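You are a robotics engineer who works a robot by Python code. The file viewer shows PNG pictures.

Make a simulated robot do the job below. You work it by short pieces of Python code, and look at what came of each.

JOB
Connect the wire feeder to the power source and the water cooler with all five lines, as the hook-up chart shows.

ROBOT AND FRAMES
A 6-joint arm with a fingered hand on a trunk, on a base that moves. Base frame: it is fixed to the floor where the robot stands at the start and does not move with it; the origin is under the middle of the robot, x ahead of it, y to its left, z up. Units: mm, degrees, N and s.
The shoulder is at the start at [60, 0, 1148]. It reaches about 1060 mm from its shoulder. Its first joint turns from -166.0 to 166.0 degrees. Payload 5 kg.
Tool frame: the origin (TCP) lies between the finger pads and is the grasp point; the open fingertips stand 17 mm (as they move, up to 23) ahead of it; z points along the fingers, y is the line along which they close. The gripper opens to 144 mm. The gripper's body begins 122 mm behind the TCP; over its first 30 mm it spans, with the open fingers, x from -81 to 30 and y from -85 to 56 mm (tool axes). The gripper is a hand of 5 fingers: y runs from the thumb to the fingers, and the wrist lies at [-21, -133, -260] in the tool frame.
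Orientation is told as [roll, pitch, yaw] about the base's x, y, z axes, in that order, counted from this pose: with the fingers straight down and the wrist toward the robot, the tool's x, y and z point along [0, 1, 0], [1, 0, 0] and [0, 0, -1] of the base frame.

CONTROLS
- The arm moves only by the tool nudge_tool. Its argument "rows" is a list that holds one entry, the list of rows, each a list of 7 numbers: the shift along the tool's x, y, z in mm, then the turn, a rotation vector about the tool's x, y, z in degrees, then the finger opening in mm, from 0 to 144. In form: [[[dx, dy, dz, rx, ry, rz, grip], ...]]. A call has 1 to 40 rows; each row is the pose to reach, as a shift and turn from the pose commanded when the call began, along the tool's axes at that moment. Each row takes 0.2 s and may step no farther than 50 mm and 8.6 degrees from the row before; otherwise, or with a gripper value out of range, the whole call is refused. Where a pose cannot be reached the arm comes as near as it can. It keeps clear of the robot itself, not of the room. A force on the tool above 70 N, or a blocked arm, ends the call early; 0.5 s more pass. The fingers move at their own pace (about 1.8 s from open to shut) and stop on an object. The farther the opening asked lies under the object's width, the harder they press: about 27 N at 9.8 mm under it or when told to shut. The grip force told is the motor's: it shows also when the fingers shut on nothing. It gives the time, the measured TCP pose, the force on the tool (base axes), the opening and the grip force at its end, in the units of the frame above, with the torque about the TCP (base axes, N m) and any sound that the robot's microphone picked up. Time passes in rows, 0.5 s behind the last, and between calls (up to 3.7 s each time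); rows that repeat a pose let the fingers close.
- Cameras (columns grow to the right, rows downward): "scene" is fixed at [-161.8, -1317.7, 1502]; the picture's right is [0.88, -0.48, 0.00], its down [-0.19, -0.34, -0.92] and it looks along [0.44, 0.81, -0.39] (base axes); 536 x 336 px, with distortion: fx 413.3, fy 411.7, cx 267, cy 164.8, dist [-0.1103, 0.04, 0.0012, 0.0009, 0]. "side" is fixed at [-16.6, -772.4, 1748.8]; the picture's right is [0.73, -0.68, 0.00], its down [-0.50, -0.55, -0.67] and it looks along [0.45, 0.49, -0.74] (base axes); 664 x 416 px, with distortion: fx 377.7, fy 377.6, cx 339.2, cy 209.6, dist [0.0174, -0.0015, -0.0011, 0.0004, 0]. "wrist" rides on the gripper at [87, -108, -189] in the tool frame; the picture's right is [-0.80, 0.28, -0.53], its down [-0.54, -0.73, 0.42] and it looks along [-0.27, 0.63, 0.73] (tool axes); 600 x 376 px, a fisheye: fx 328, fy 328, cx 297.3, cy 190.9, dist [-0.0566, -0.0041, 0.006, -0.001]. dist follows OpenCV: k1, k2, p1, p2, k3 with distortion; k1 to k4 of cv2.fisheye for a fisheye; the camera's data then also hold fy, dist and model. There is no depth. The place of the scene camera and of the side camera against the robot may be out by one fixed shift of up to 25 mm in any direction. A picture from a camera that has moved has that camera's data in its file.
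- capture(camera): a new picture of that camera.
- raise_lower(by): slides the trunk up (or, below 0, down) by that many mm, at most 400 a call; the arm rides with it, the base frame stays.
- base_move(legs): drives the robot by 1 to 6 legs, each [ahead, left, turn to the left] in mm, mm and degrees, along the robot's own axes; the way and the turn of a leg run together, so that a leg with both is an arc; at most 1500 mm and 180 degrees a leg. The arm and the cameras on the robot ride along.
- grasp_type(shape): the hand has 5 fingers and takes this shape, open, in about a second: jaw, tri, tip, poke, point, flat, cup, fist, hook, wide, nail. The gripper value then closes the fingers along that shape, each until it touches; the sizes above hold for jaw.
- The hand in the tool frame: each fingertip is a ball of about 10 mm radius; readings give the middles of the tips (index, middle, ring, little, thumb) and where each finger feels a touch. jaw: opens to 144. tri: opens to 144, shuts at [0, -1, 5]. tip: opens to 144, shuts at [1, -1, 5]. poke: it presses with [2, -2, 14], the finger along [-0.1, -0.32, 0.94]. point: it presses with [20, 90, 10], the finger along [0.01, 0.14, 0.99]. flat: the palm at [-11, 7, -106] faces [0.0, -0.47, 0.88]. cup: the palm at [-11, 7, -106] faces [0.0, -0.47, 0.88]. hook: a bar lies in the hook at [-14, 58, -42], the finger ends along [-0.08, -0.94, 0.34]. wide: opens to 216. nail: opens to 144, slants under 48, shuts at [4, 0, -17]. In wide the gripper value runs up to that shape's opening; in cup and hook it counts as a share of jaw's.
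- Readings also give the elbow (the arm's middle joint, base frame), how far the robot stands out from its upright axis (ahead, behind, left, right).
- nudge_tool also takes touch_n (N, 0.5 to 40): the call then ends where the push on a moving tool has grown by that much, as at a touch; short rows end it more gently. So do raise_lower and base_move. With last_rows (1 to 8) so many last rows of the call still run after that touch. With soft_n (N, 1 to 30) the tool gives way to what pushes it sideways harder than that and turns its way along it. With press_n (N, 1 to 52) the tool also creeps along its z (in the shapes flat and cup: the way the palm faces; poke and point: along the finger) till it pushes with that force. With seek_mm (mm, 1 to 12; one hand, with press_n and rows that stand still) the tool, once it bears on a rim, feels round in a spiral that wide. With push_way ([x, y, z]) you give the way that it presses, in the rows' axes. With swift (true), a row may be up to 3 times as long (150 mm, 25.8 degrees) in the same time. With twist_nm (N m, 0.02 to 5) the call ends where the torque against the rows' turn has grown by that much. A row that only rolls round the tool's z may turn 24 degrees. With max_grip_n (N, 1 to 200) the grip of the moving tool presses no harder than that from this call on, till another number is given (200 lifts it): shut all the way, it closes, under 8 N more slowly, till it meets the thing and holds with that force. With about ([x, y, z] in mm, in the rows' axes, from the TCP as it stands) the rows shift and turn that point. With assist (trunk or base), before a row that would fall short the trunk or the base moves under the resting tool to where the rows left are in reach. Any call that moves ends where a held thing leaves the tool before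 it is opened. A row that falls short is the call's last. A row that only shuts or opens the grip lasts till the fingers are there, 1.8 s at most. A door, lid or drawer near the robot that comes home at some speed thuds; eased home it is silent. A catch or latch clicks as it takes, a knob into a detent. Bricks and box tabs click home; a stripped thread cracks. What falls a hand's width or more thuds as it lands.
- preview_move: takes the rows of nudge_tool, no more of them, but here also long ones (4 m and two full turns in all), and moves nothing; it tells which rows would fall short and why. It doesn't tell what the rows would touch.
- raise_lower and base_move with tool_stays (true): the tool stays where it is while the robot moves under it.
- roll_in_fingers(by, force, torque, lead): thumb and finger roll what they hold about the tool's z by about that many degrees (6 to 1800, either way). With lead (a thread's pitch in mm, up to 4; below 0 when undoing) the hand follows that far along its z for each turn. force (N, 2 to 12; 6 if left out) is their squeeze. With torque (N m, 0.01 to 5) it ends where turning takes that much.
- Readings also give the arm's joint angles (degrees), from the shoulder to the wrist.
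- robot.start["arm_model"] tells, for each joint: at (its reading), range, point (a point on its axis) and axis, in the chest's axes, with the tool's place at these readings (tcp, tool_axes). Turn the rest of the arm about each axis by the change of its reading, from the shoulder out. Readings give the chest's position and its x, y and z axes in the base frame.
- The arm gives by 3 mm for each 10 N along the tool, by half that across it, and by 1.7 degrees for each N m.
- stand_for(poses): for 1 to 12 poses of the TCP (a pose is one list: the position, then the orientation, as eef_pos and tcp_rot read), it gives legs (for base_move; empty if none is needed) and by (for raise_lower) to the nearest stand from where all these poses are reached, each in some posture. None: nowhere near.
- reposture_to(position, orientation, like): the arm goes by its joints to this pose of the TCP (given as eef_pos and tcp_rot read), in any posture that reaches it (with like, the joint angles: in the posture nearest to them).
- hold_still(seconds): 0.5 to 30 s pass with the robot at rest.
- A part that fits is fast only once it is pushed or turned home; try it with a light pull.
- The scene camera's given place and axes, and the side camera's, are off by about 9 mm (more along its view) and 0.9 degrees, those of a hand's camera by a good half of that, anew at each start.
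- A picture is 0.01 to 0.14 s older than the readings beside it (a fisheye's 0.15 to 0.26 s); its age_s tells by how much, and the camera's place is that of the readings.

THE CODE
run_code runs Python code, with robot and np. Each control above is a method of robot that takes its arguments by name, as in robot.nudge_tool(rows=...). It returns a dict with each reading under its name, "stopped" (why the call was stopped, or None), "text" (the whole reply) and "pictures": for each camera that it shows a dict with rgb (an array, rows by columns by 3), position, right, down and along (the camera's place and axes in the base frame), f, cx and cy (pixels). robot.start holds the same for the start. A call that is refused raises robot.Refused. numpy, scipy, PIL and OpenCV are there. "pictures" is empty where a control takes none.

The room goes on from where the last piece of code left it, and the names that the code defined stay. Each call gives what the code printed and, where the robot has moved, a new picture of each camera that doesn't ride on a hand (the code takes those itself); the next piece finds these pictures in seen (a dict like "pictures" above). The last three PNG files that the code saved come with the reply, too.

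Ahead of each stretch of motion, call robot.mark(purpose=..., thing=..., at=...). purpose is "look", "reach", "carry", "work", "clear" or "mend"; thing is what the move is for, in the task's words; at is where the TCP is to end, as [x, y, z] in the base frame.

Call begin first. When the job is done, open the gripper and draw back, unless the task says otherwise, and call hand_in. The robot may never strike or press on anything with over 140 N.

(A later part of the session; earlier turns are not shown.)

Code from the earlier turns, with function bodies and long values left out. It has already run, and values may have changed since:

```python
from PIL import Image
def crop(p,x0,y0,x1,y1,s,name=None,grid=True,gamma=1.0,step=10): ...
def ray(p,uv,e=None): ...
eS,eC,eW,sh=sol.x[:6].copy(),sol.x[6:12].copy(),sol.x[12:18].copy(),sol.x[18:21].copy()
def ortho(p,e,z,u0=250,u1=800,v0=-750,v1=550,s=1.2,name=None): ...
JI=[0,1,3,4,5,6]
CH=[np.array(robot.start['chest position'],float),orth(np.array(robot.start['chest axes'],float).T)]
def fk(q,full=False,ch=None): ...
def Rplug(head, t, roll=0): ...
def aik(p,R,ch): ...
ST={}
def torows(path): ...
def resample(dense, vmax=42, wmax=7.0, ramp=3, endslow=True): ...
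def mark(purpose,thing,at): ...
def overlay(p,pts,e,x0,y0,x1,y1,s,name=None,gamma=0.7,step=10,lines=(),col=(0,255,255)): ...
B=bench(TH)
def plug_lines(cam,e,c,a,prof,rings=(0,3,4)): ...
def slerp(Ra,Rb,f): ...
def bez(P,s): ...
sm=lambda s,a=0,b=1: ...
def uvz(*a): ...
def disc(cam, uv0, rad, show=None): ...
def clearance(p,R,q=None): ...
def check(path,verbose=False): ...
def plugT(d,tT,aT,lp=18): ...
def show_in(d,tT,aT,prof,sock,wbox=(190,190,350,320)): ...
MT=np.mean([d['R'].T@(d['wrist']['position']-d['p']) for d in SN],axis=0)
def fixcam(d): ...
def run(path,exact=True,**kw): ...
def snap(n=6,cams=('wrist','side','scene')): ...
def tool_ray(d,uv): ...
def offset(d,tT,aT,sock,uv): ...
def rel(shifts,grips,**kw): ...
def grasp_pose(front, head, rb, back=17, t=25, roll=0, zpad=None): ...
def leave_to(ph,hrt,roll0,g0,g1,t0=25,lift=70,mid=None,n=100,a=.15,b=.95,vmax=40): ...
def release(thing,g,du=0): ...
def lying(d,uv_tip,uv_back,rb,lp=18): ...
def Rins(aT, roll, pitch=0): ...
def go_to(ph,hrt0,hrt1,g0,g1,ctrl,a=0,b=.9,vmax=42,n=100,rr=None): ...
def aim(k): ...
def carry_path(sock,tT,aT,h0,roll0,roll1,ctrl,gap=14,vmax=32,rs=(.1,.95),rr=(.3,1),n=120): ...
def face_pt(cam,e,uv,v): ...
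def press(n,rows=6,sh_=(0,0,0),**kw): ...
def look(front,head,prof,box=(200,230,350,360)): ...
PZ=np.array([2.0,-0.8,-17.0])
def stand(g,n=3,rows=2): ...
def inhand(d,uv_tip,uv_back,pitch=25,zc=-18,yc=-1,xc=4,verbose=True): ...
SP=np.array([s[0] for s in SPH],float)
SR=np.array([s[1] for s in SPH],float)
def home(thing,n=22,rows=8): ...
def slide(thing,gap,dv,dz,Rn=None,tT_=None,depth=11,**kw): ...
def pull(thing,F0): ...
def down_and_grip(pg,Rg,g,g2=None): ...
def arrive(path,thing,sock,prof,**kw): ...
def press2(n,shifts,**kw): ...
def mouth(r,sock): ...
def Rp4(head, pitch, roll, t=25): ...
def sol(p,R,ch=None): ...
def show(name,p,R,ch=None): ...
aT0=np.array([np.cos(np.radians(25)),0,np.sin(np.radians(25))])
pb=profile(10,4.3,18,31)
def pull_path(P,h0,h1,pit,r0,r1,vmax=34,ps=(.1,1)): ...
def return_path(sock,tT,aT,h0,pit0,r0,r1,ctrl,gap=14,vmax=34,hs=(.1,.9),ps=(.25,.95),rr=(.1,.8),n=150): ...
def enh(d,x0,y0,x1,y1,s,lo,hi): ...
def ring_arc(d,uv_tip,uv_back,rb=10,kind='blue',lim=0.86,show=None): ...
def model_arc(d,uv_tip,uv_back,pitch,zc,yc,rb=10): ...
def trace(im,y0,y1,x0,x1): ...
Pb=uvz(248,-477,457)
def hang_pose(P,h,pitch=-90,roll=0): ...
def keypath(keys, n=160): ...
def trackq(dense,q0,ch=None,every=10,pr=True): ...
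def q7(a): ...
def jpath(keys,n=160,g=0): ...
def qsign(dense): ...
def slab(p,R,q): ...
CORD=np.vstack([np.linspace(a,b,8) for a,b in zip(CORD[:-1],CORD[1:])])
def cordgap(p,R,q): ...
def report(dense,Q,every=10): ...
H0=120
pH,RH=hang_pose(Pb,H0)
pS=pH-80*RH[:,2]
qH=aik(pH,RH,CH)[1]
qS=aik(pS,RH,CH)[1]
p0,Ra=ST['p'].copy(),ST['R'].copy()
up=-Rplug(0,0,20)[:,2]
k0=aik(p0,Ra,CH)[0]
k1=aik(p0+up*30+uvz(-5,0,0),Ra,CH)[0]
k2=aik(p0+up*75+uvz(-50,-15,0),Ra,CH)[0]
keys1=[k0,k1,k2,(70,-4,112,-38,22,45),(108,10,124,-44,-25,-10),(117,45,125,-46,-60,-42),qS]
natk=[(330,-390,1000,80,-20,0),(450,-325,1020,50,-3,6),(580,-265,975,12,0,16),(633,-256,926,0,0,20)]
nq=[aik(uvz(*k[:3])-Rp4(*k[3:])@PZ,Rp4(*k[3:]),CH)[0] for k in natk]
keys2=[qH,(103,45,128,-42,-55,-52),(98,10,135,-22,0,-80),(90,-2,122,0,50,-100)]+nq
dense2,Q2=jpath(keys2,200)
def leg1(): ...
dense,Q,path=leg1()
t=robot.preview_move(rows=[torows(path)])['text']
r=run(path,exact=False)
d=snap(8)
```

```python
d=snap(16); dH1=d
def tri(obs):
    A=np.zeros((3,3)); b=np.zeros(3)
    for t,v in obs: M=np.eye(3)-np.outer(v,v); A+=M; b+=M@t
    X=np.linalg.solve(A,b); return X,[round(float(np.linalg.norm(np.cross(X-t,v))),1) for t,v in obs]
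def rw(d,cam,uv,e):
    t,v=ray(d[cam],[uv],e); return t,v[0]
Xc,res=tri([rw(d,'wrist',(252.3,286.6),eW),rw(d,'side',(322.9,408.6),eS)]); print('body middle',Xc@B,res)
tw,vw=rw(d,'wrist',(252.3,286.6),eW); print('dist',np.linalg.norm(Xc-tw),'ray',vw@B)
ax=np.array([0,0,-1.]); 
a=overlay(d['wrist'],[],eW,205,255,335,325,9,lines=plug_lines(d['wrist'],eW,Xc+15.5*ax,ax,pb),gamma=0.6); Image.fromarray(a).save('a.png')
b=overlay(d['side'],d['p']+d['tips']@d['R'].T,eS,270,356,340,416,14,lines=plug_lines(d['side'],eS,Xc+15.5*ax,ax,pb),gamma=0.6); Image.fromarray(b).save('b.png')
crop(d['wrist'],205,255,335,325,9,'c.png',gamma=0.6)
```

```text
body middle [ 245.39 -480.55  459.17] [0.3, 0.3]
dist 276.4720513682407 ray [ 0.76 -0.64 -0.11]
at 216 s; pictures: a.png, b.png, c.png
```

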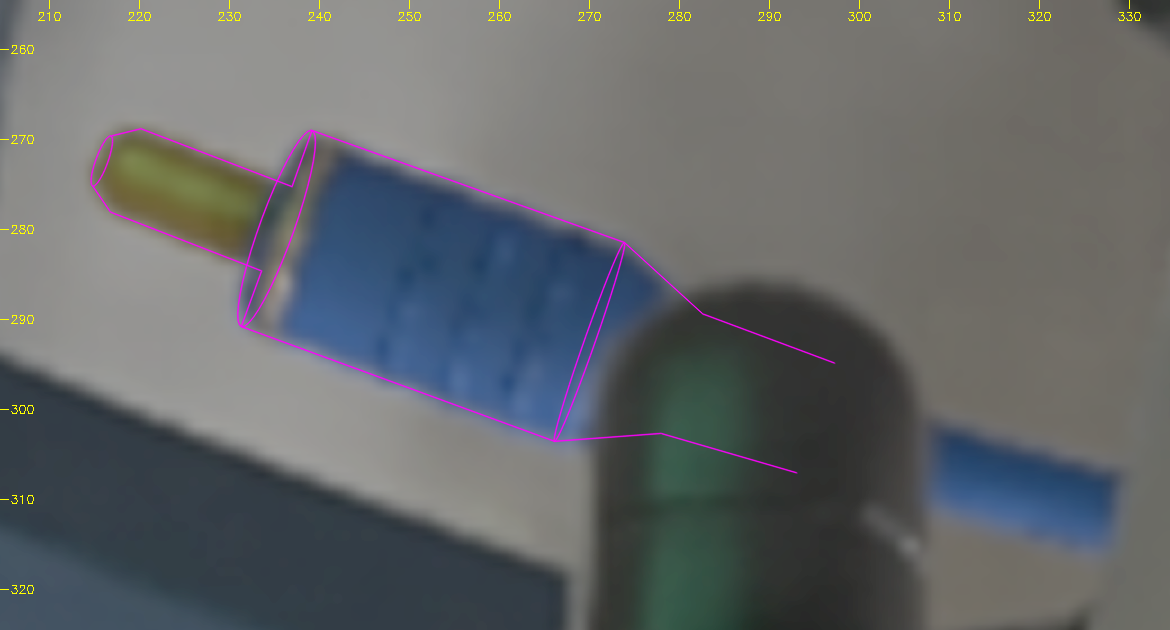

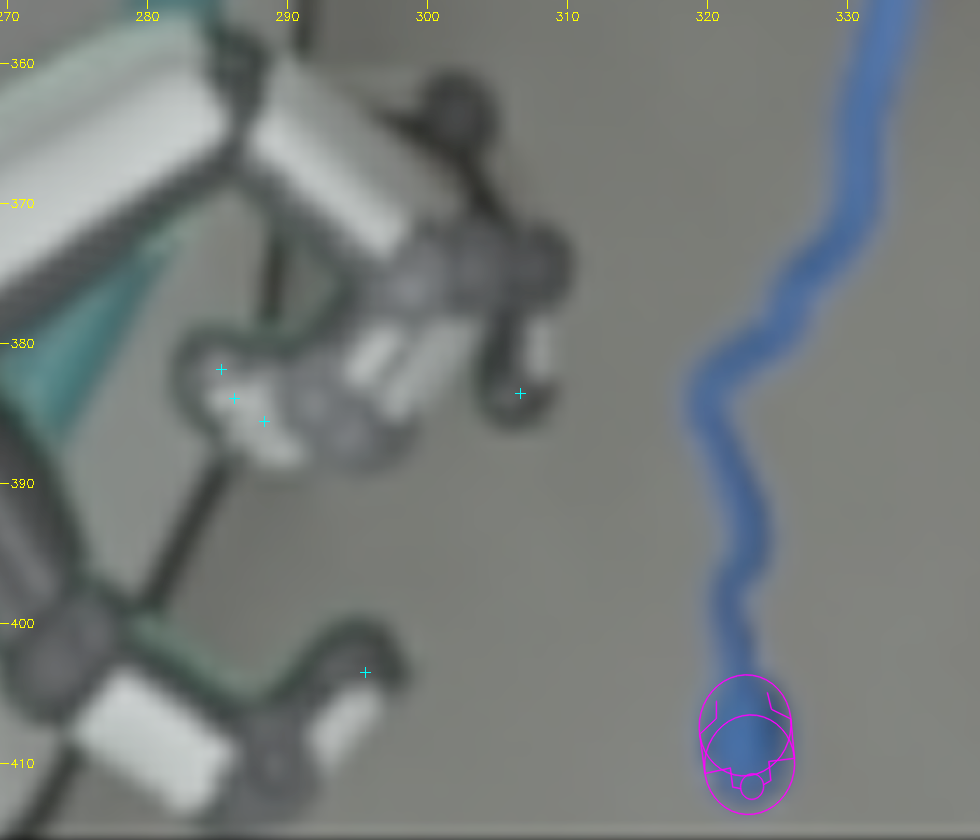

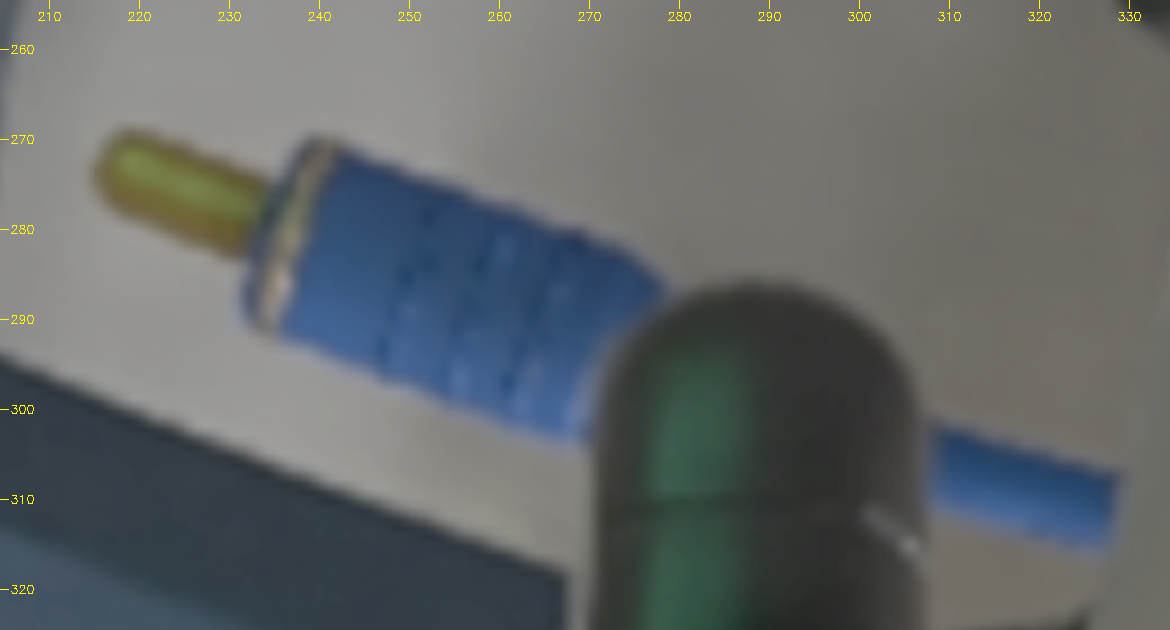

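```python
RH=Rp4(H0,-87,0); axp=RH@aT0
Pp=Xc-7*axp; pH=Pp-RH@(PZ+[0.3,0,-0.7])
p0,Ra=ST['p'].copy(),ST['R'].copy()
dense=[(bez([p0,pH-45*RH[:,2],pH],s),slerp(Ra,RH,sm(s,0,.7)),44-6*sm(s,.5,1)) for s in np.linspace(0,1,40)]
path=resample(dense,vmax=22,ramp=2.5); print(len(path))
t=robot.preview_move(rows=[torows(path)])['text']; assert t.startswith('every'),t
mark('mend','blue line, loose plug: fingers around its body',pH)
r=run(path)
d=snap(12); dH2=d
a=overlay(d['wrist'],d['p']+d['tips']@d['R'].T,eW,220,200,360,320,8,lines=plug_lines(d['wrist'],eW,Xc+15.5*axp,axp,pb),gamma=0.6); Image.fromarray(a).save('a.png')
b=overlay(d['side'],d['p']+d['tips']@d['R'].T,eS,290,376,350,416,16,lines=plug_lines(d['side'],eS,Xc+15.5*axp,axp,pb),gamma=0.6); Image.fromarray(b).save('b.png')
```

```text
6
t 217.9 uvz [ 253.87 -490.42  459.7 ] q [104.  73. 108. -51. -81. -51.] F(uvz) [-0.4  -0.67  1.  ] M [0.03 0.06 0.03] w 38.9 gf 0.2 chestz 948.0  
    {"joints allow a turn about the tool's z of": [260.0, -90.0]}
    read-aim [-0.75  4.52 -0.18]
at 218 s; pictures: scene, side, a.png, b.png
```

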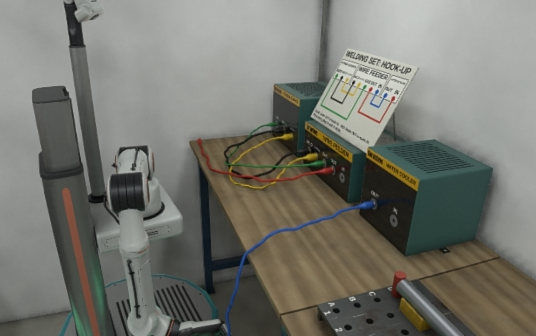

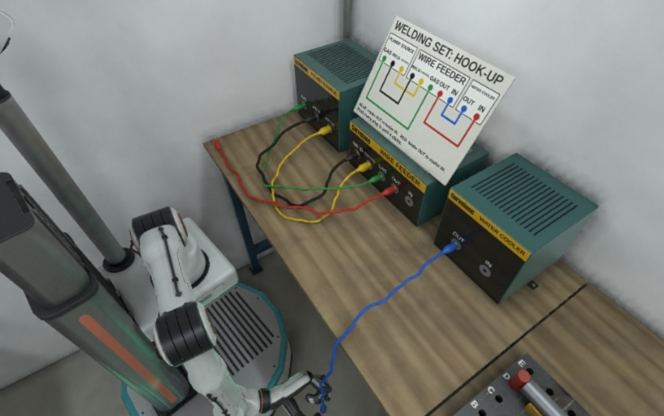

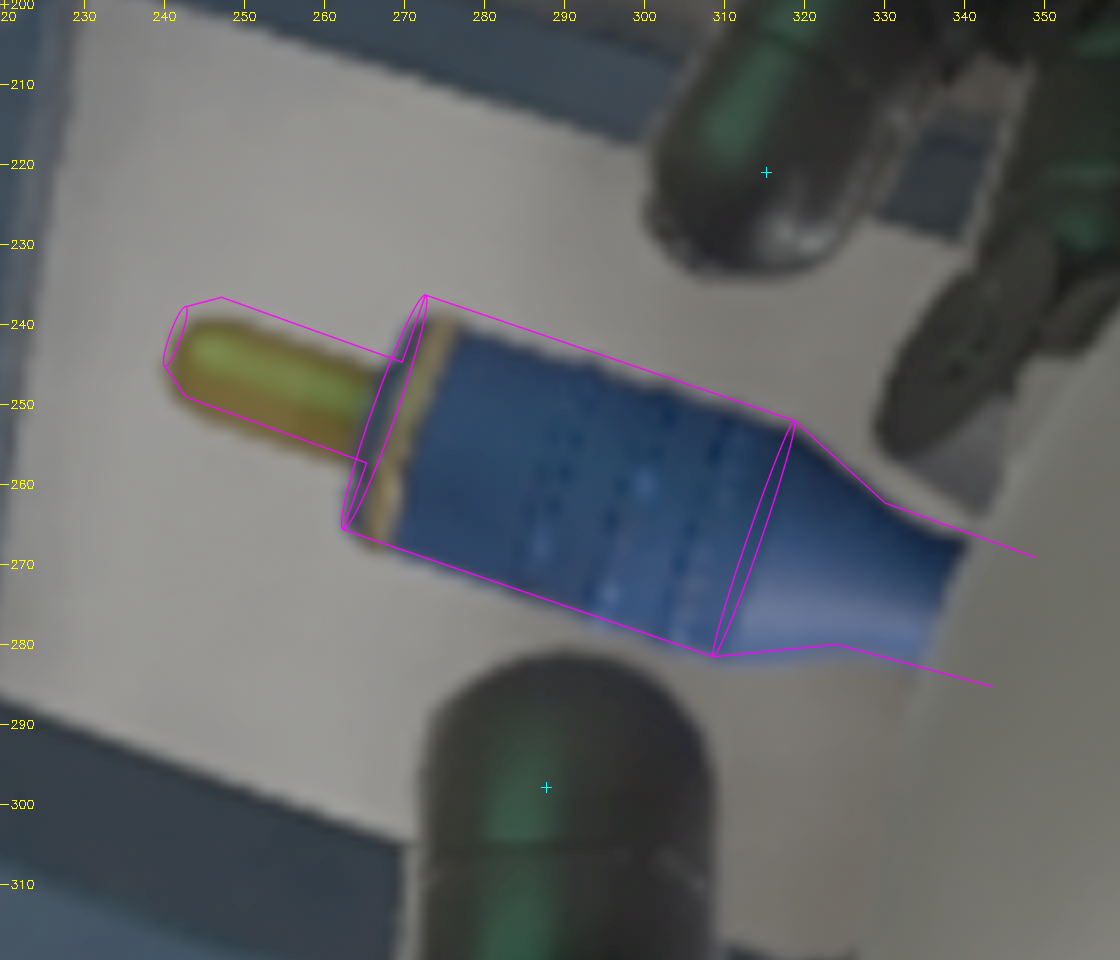

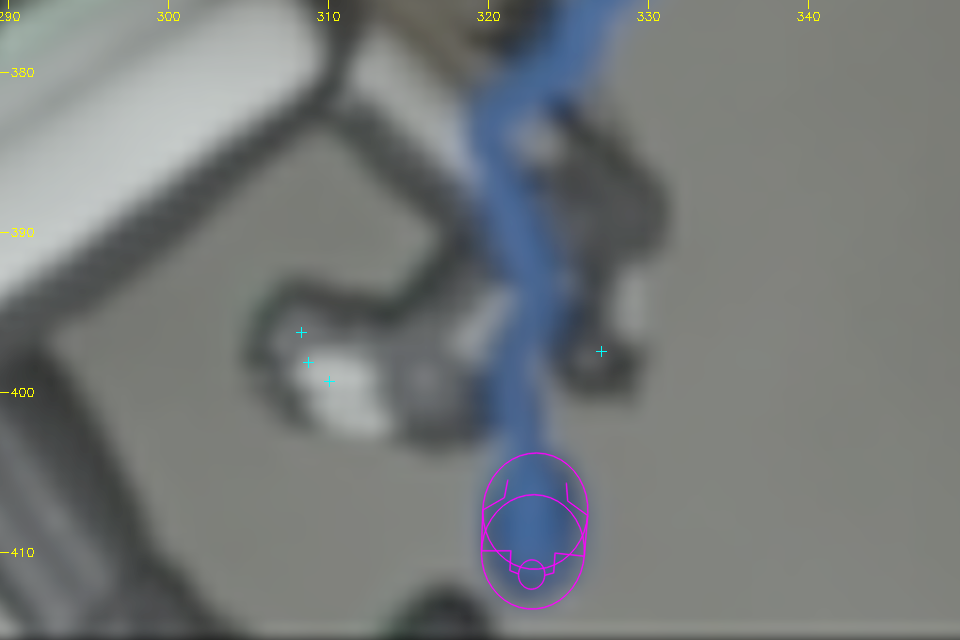

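```python
d=snap(8); print(ST['p']@B, pH@B, (d['wrist']['pos_given']-ST['R']@MT)@B)
Xt,res=tri([rw(dH1,'wrist',(214.9,272.9),eW),rw(d,'wrist',(240.3,244.0),eW)]); print('tip by wrist stereo',Xt@B,res)
Xb,res=tri([rw(dH1,'wrist',(252.3,286.6),eW),rw(d,'wrist',(290.5,260.1),eW)]); print('mid by wrist stereo',Xb@B,res)
X3,res=tri([rw(dH1,'wrist',(252.3,286.6),eW),rw(d,'wrist',(290.5,260.1),eW),rw(d,'side',(322.7,408.6),eS)]); print('mid all',X3@B,res)
for X in(Xb,X3): print('pinch in tool',d['R'].T@(X-7*axp-d['p']))
print(d['tips'][[0,4]])
overlay(d['wrist'],d['p']+d['tips']@d['R'].T,eW,220,200,360,320,8,'a.png',lines=plug_lines(d['wrist'],eW,X3+15.5*axp,axp,pb),gamma=0.6);
```

```text
[ 254.11 -490.96  460.08] [ 254.62 -494.94  459.88] [ 254.43 -491.66  460.56]
tip by wrist stereo [ 247.1  -482.91  424.56] [0.1, 0.1]
mid by wrist stereo [ 247.06 -482.43  459.06] [0.2, 0.2]
mid all [ 244.78 -480.44  459.38] [0.2, 0.5, 0.5]
pinch in tool [ -0.37  -1.84 -12.12]
pinch in tool [  0.68  -2.83 -14.8 ]
[[  1.3  30.  -16.5]
 [  2.7 -29.7 -17.5]]
at 218 s; pictures: a.png
```

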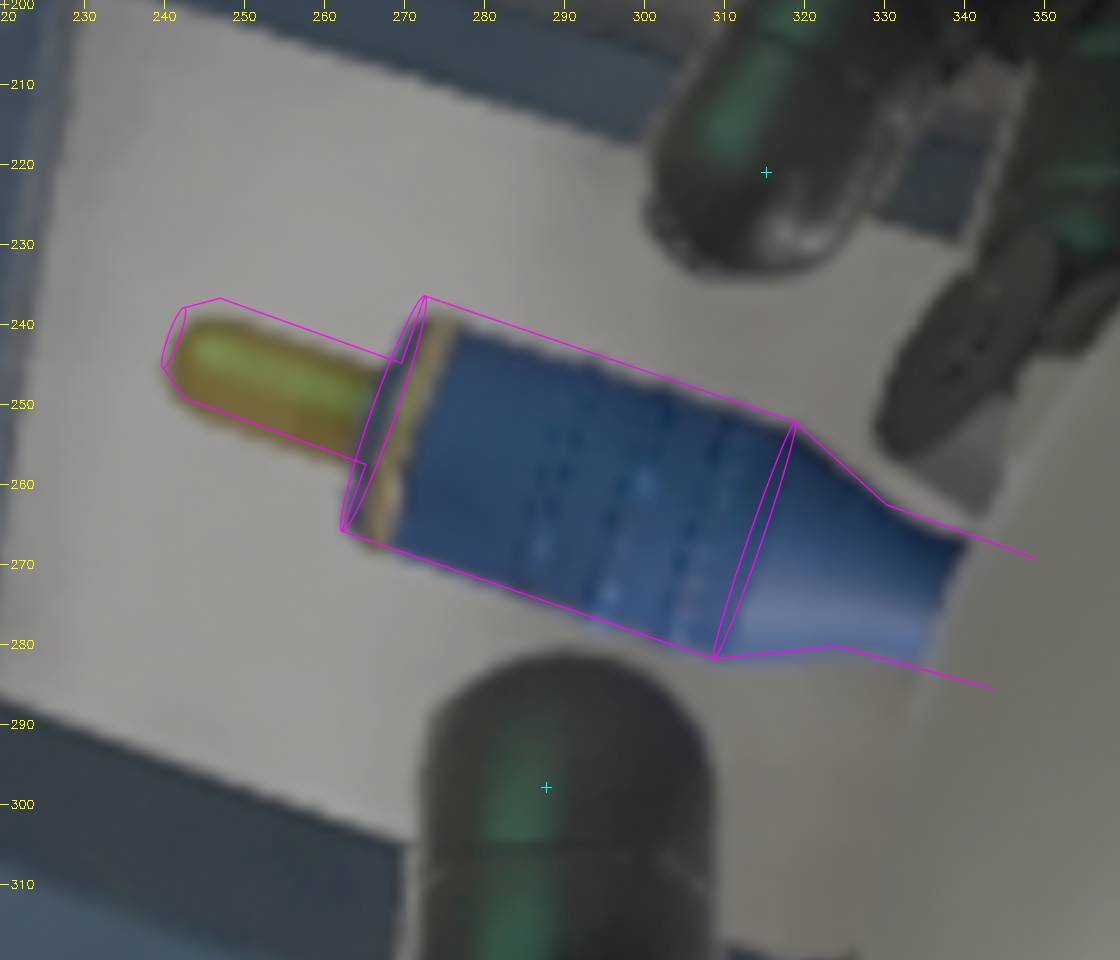

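```python
p0,Ra=ST['p'].copy(),ST['R'].copy(); pg=p0+Ra@np.array([-2,-1.7,3.8])
path=[(pg,Ra,34),(pg,Ra,28)]+[(pg,Ra,0)]*4
mark('mend','blue line, loose plug: pinch its body',pg)
r=run(path,exact=False,max_grip_n=200); print(r['fingertips'][0],r['fingertips'][4])
d=snap(10); d0b2=d
overlay(d['wrist'],d['p']+d['tips']@d['R'].T,eW,220,200,360,320,8,'a.png',gamma=0.6)
overlay(d['side'],d['p']+d['tips']@d['R'].T,eS,290,376,350,416,16,'b.png',gamma=0.6);
```

```text
t 220.4 uvz [ 254.34 -495.81  460.4 ] q [104.  73. 108. -51. -81. -50.] F(uvz) [-0.43  0.13  0.4 ] M [ 0.03 -0.04  0.03] w 11.0 gf 27.2 chestz 948.0  
    {'mean force': [-0.06, 0.02, -0.05], 'touch': [[10.2, 8.0, -14.7], None, None, None, [6.3, -11.3, -14.3]], "joints allow a turn about the tool's z of": [260.0, -90.0]}
    read-aim [-0.45 -0.29  0.33]
[13.1, 14.5, -16.5] [1.8, -18.7, -17.6]
at 220 s; pictures: scene, side, a.png, b.png
```

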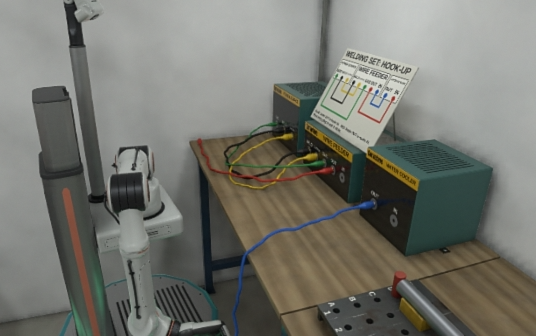

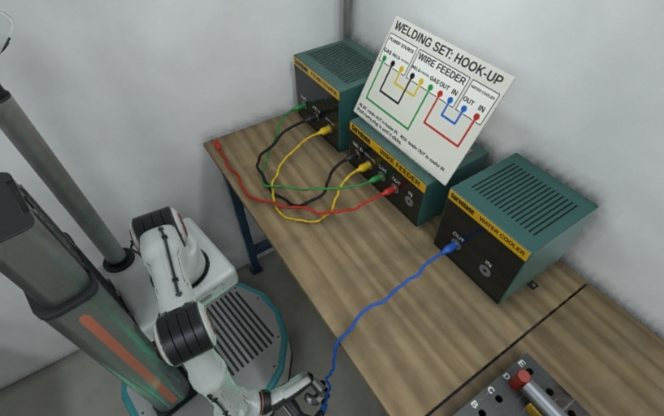

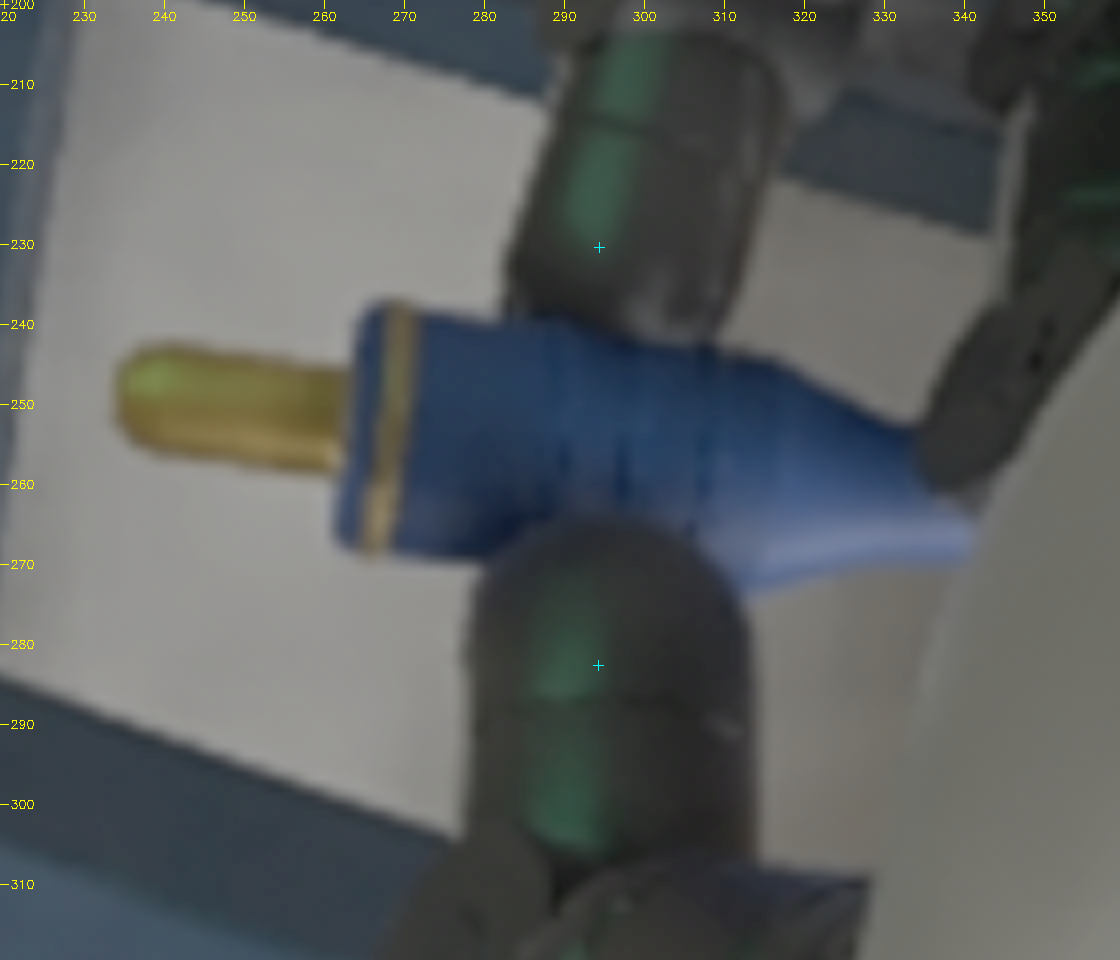

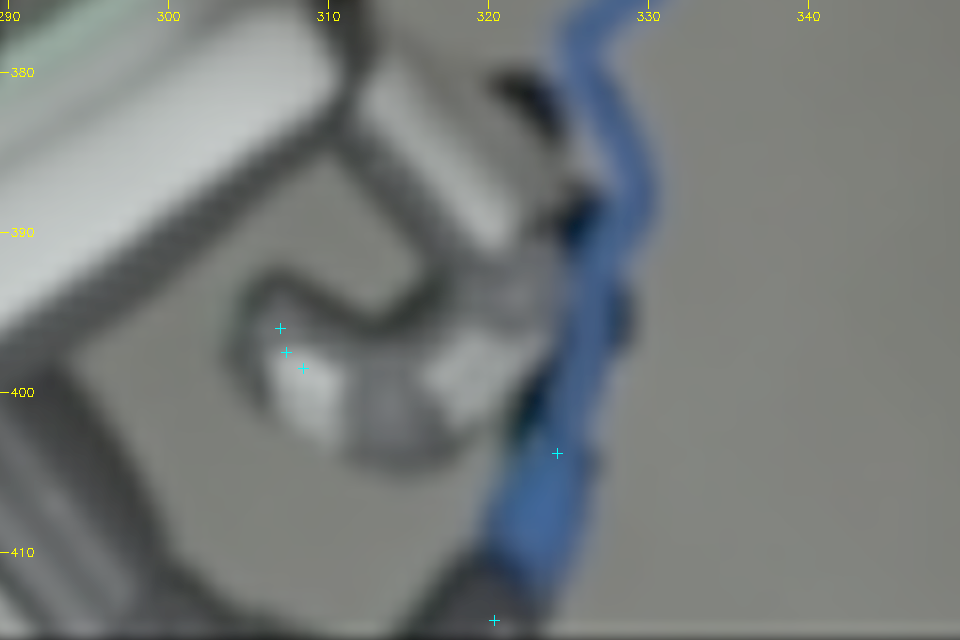

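```python
mark('mend','blue line, loose plug: ease the pinch so it straightens',ST['p'])
r=rel([(0,0,0)]*3,[0]*3,max_grip_n=5); print(r['fingertips'][0],r['fingertips'][4])
d=snap(8); overlay(d['wrist'],d['p']+d['tips']@d['R'].T,eW,220,200,360,320,8,'a.png',gamma=0.6);
```

```text
t 221.5 uvz [ 254.34 -495.81  460.3 ] q [104.  73. 108. -51. -81. -50.] F(uvz) [-0.39  0.54  0.4 ] M [ 0.06 -0.01  0.03] w 10.5 gf 5.8 chestz 948.0  
    {'mean force': [0.01, 0.14, -0.12], 'touch': [[2.6, 8.6, -14.0], None, None, None, [2.1, -11.2, -15.8]], "joints allow a turn about the tool's z of": [260.0, -90.0]}
    moved [-0.21  0.33 -0.4 ]
[4.7, 14.6, -14.9] [1.7, -20.2, -17.3]
at 221 s; pictures: scene, side, a.png
```

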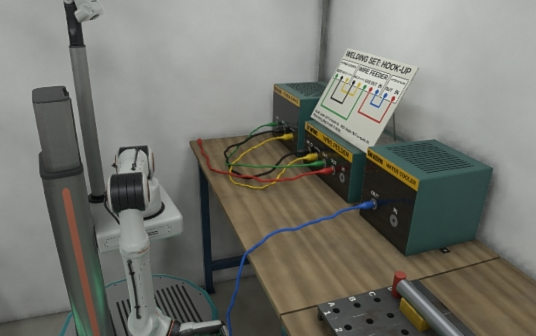

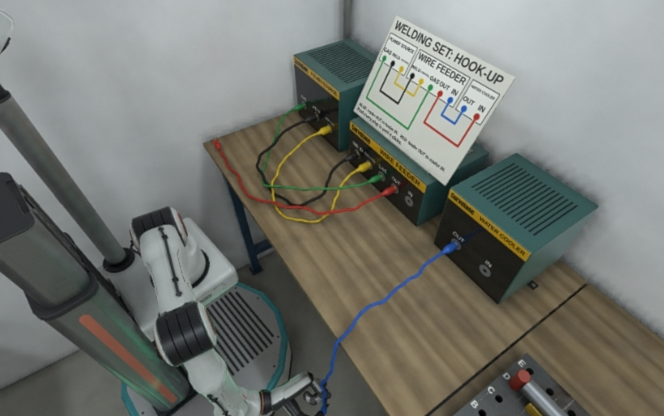

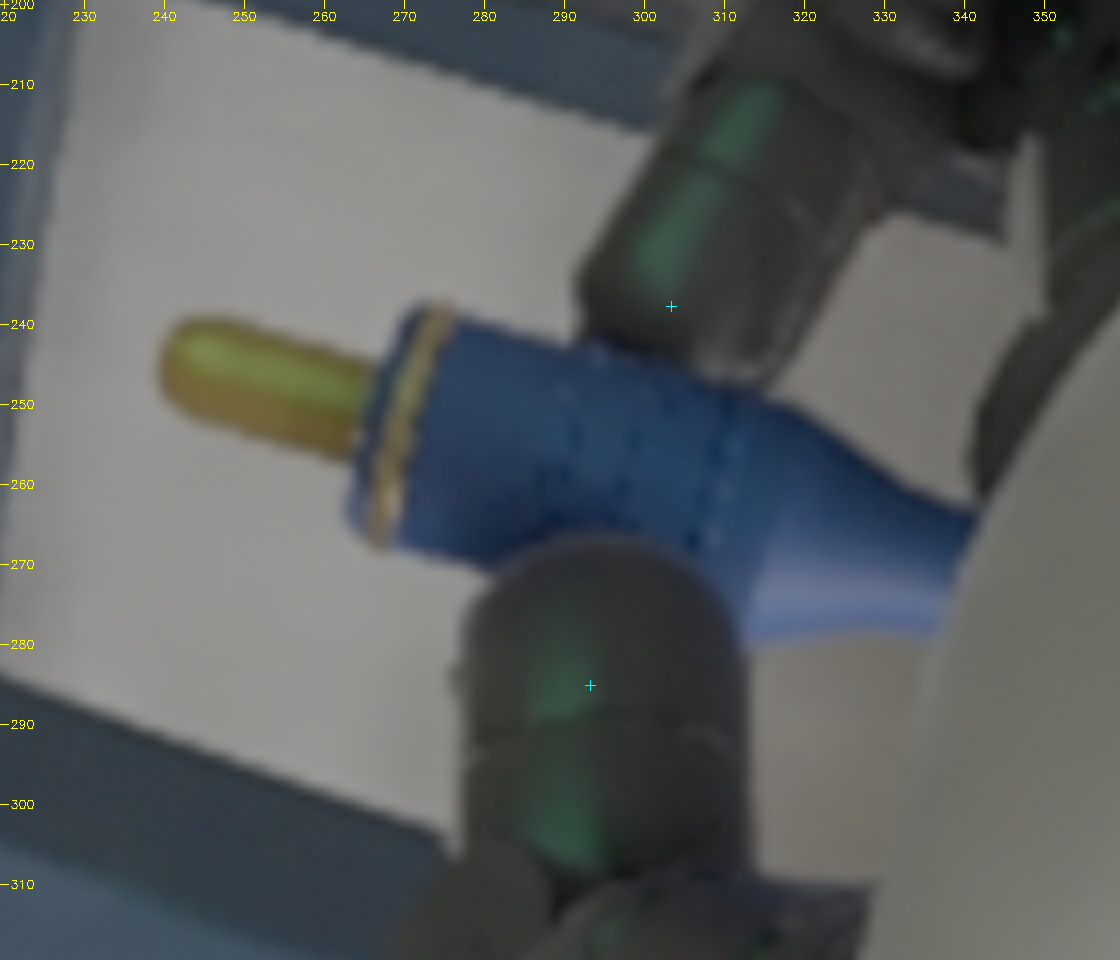

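```python
mark('mend','blue line, loose plug: firm up the pinch',ST['p'])
r=rel([(0,0,0)]*2,[0]*2,max_grip_n=17); print(r['fingertips'][0],r['fingertips'][4])
d=snap(8); overlay(d['wrist'],d['p']+d['tips']@d['R'].T,eW,220,200,360,320,8,'a.png',gamma=0.6);
```

```text
t 222.1 uvz [ 254.36 -495.91  460.3 ] q [104.  73. 108. -51. -81. -50.] F(uvz) [-0.08 -0.11  0.3 ] M [ 0.02  0.02 -0.01] w 11.1 gf 16.7 chestz 948.0  
    {'mean force': [-0.17, 0.04, -0.27], 'touch': [[4.4, 8.1, -14.3], None, None, None, [2.1, -10.4, -15.9]], "joints allow a turn about the tool's z of": [260.0, -90.0]}
    moved [-0.13  0.32 -0.27]
[5.5, 15.3, -15.2] [2.3, -19.1, -17.0]
at 222 s; pictures: scene, side, a.png
```

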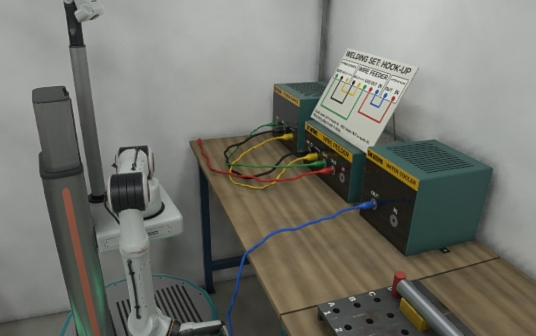

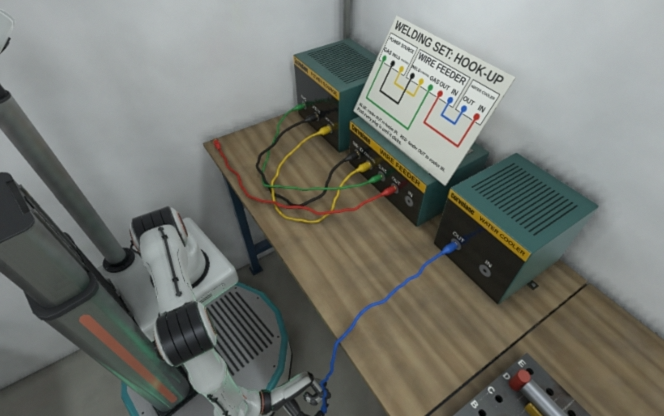

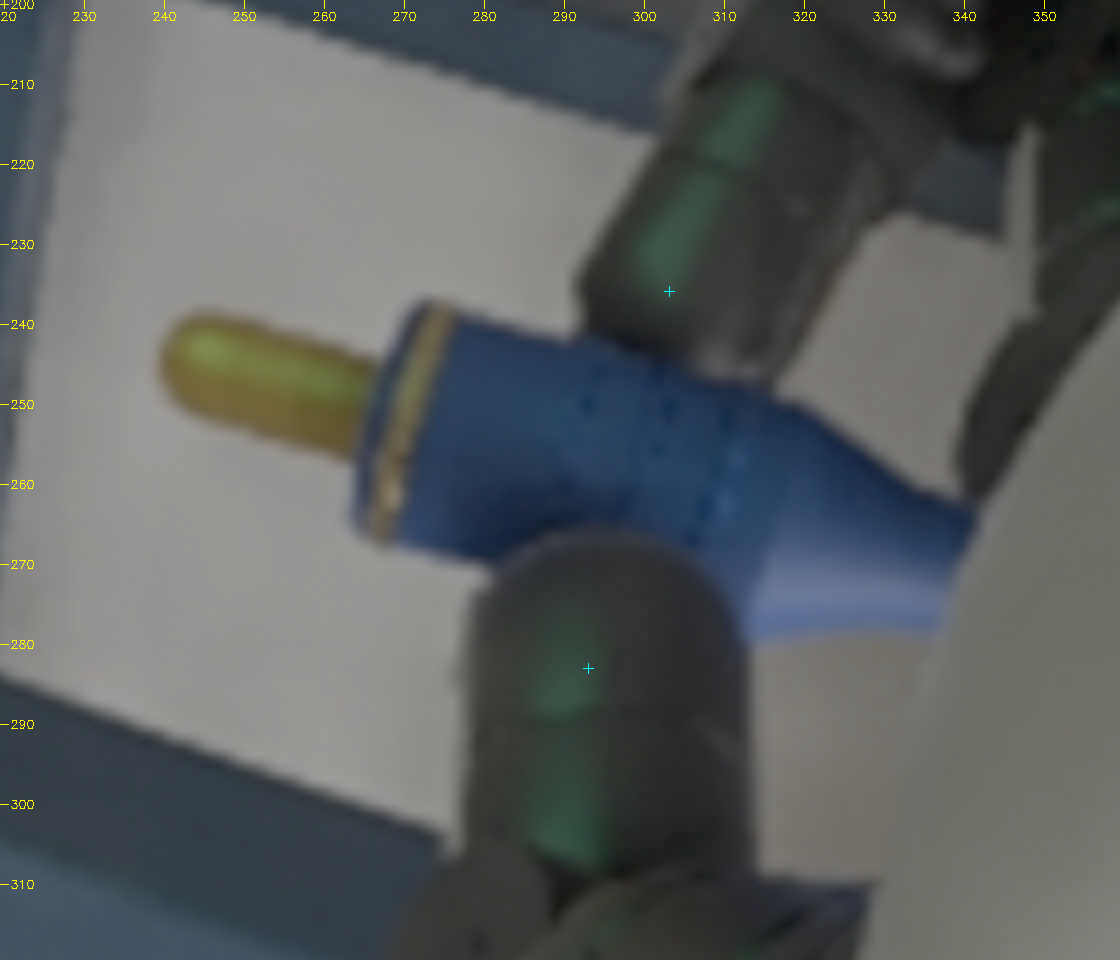

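```python
print(ring_arc(d,(239.4,244.0),(339,270.5))[0],[round(model_arc(d,(239.4,244.0),(339,270.5),pt,-15,-2),2) for pt in(20,25,30)])
tT,aT=inhand(d,(239.4,244.0),(339,270.5),pitch=27.5,zc=-15.5,yc=-2)
def ikq(k,b=0):
    R=Rp4(*k[3:]); return aik(uvz(*k[:3])-R@PZ,R,CH)[b]
Re=Rins(aT,20); pe=aim('fI')-14*B[:,0]-Re@tT; qe=aik(pe,Re,CH)[0]; qp=aik(pe+uvz(-50,0,25),Re,CH)[0]
k0=aik(ST['p'],ST['R'],CH)[1]; print(k0.round(),ST['q'])
keys2=[k0,(103,45,128,-42,-55,-52),(96,9,136,-22,0,-80),(87,-6,127,0,48,-102),ikq((300,-330,985,85,-20,0)),ikq((450,-285,1010,50,-3,6)),qp,qe]
dense2,Q2=jpath(keys2,260); report(dense2,Q2,13)
def cordlen(p,R):
    n=(p+R@(tT-71*aT))@B; A=np.array([650,-445,926.]); E=np.array([312,-467,856.])
    return np.linalg.norm(n-E)+np.linalg.norm(E-A) if n[2]<856-(312-n[0])*0.2 and n[0]<312 else np.linalg.norm(n-A)
print([int(cordlen(p,R)) for p,R,g in dense2[::13]])
path=resample(dense2,vmax=40,wmax=7.5); print(len(path))
```

```text
[33.03 -0.01 -1.29] [np.float64(0.79), np.float64(-0.7), np.float64(-2.21)]
tip [37.67 -4.68  2.53] axis [ 0.89 -0.06  0.46] yaw -3.2 at pinch [  4.    -2.57 -14.99]
[103.  73.   0. 107. -51. -81. -50.] [103.7  73.2   0.  107.8 -51.4 -80.9 -50.4]
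[ 255. -496.  461.] [103.  73. 107. -51. -81. -50.] nose h  120 p  -87 fing [ 0.4 -0.8 -0.5] slab 196 cord -6 {}
[ 212. -508.  510.] [103.  59. 119. -47. -69. -51.] nose h  136 p  -79 fing [ 0.2 -0.8 -0.6] slab 152 cord -9 {}
[ 161. -520.  556.] [103.  46. 128. -42. -56. -52.] nose h  137 p  -71 fing [ 0.  -0.8 -0.6] slab 129 cord 7 {}
[ 107. -544.  613.] [102.  34. 131. -37. -42. -56.] nose h  141 p  -66 fing [-0.2 -0.8 -0.6] slab 123 cord 55 {}
[  65. -546.  670.] [100.  23. 134. -32. -26. -65.] nose h  144 p  -59 fing [-0.4 -0.7 -0.6] slab 133 cord 90 {}
[  39. -528.  716.] [ 98.  14. 136. -26. -10. -75.] nose h  140 p  -52 fing [-0.5 -0.7 -0.6] slab 148 cord 113 {}
[  34. -496.  748.] [ 95.   6. 136. -19.   7. -84.] nose h  131 p  -47 fing [-0.6 -0.5 -0.6] slab 152 cord 121 {}
[  61. -470.  787.] [ 92.  -0. 133. -12.  24. -93.] nose h  123 p  -44 fing [-0.6 -0.5 -0.7] slab 128 cord 109 {}
[ 117. -437.  826.] [  88.   -5.  129.   -3.   41. -101.] nose h  112 p  -41 fing [-0.5 -0.3 -0.8] slab 88 cord 82 {}
[ 201. -384.  874.] [  86.   -7.  123.    6.   61. -103.] nose h   94 p  -32 fing [-0.3 -0.1 -1. ] slab 58 cord 87 {}
[ 293. -334.  961.] [  84.   -9.  116.   16.   80. -104.] nose h   85 p  -20 fing [-0.   0.1 -1. ] slab 115 cord 132 {}
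[ 321. -325.  972.] [ 80.  -9. 115.  16.  79. -98.] nose h   84 p  -19 fing [ 0.   0.1 -1. ] slab 127 cord 136 {}
[ 362. -315.  975.] [ 74.  -9. 114.  16.  71. -78.] nose h   73 p  -15 fing [ 0.   0.2 -1. ] slab 129 cord 130 {}
[ 415. -298.  983.] [ 67.  -9. 114.  16.  63. -52.] nose h   59 p   -9 fing [ 0.1  0.3 -1. ] slab 137 cord 130 {}
[ 463. -274.  997.] [ 61.  -9. 113.  15.  59. -30.] nose h   47 p   -1 fing [ 0.2  0.4 -0.9] slab 149 cord 141 {}
[ 493. -255.  999.] [ 56.  -8. 113.  11.  57.  -9.] nose h   36 p    3 fing [ 0.3  0.4 -0.9] slab 146 cord 143 {}
[ 513. -249.  989.] [ 51.  -7. 112.   3.  55.  14.] nose h   24 p    4 fing [ 0.3  0.5 -0.8] slab 131 cord 140 {}
[ 531. -252.  974.] [ 47.  -5. 111.  -7.  54.  35.] nose h   12 p    2 fing [ 0.4  0.4 -0.8] slab 116 cord 136 {}
[ 554. -258.  958.] [ 42.  -2. 109. -17.  53.  54.] nose h    3 p    1 fing [ 0.4  0.3 -0.8] slab 102 cord 132 {}
[ 587. -258.  943.] [ 38.   2. 107. -24.  51.  69.] nose h   -3 p    1 fing [ 0.5  0.3 -0.8] slab 88 cord 125 {}
[ 653. -253.  912.] [ 33.  12. 100. -28.  49.  78.] nose h   -4 p    1 fing [ 0.5  0.3 -0.8] slab 56 cord 109 {'feeder': 44}
[711, 671, 648, 637, 630, 624, 614, 578, 520, 445, 374, 353, 322, 288, 269, 263, 256, 244, 227, 211]
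38
at 222 s; pictures: none, as the robot has not moved
```

```python
path=resample(dense2,vmax=38,wmax=7.2); print(len(path))
if len(path)>40: path=resample(dense2,vmax=40,wmax=7.5)
t=robot.preview_move(rows=[torows(path)])['text']; print(t[:200]); assert t.startswith('every')
mark('carry','blue line, left plug to wire feeder IN',path[-1][0]); r=run(path,max_grip_n=22); print(r['fingertips'])
d=snap(8); show_in(d,tT,aT,pb,'fI',wbox=(180,190,340,320)); ortho(d['side'],eS,858,u0=200,u1=760,v0=-740,v1=460,s=1.25,name='c.png');
```

```text
40
every row is in reach
fingertips at the last pose, as now bent (base frame): [[599.0, -372.0, 919.0], [556.0, -363.0, 975.0], [531.0, -355.0, 974.0], [514.0, -349.0, 974.0], [603.0, -341.0, 931.0]]
t 231.2 uvz [ 655.34 -252.77  911.  ] q [ 33.  12. 100. -28.  49.  78.] F(uvz) [ 0.19 -0.58 -1.  ] M [ 0.03 -0.06 -0.03] w 10.2 gf 21.9 chestz 947.2  
    {'touch': [[5.9, 8.0, -15.3], None, None, None, [2.8, -11.5, -16.2]], "joints allow a turn about the tool's z of": [170.0, -30.0]}
    read-aim [ 2.81  0.5  -0.62]
[[7.4, 14.5, -14.4], [-13.3, -3.1, -83.5], [-34.8, -6.3, -92.3], [-52.8, -7.8, -100.5], [2.0, -18.4, -18.1]]
at 231 s; pictures: scene, side, a.png, b.png, c.png
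```

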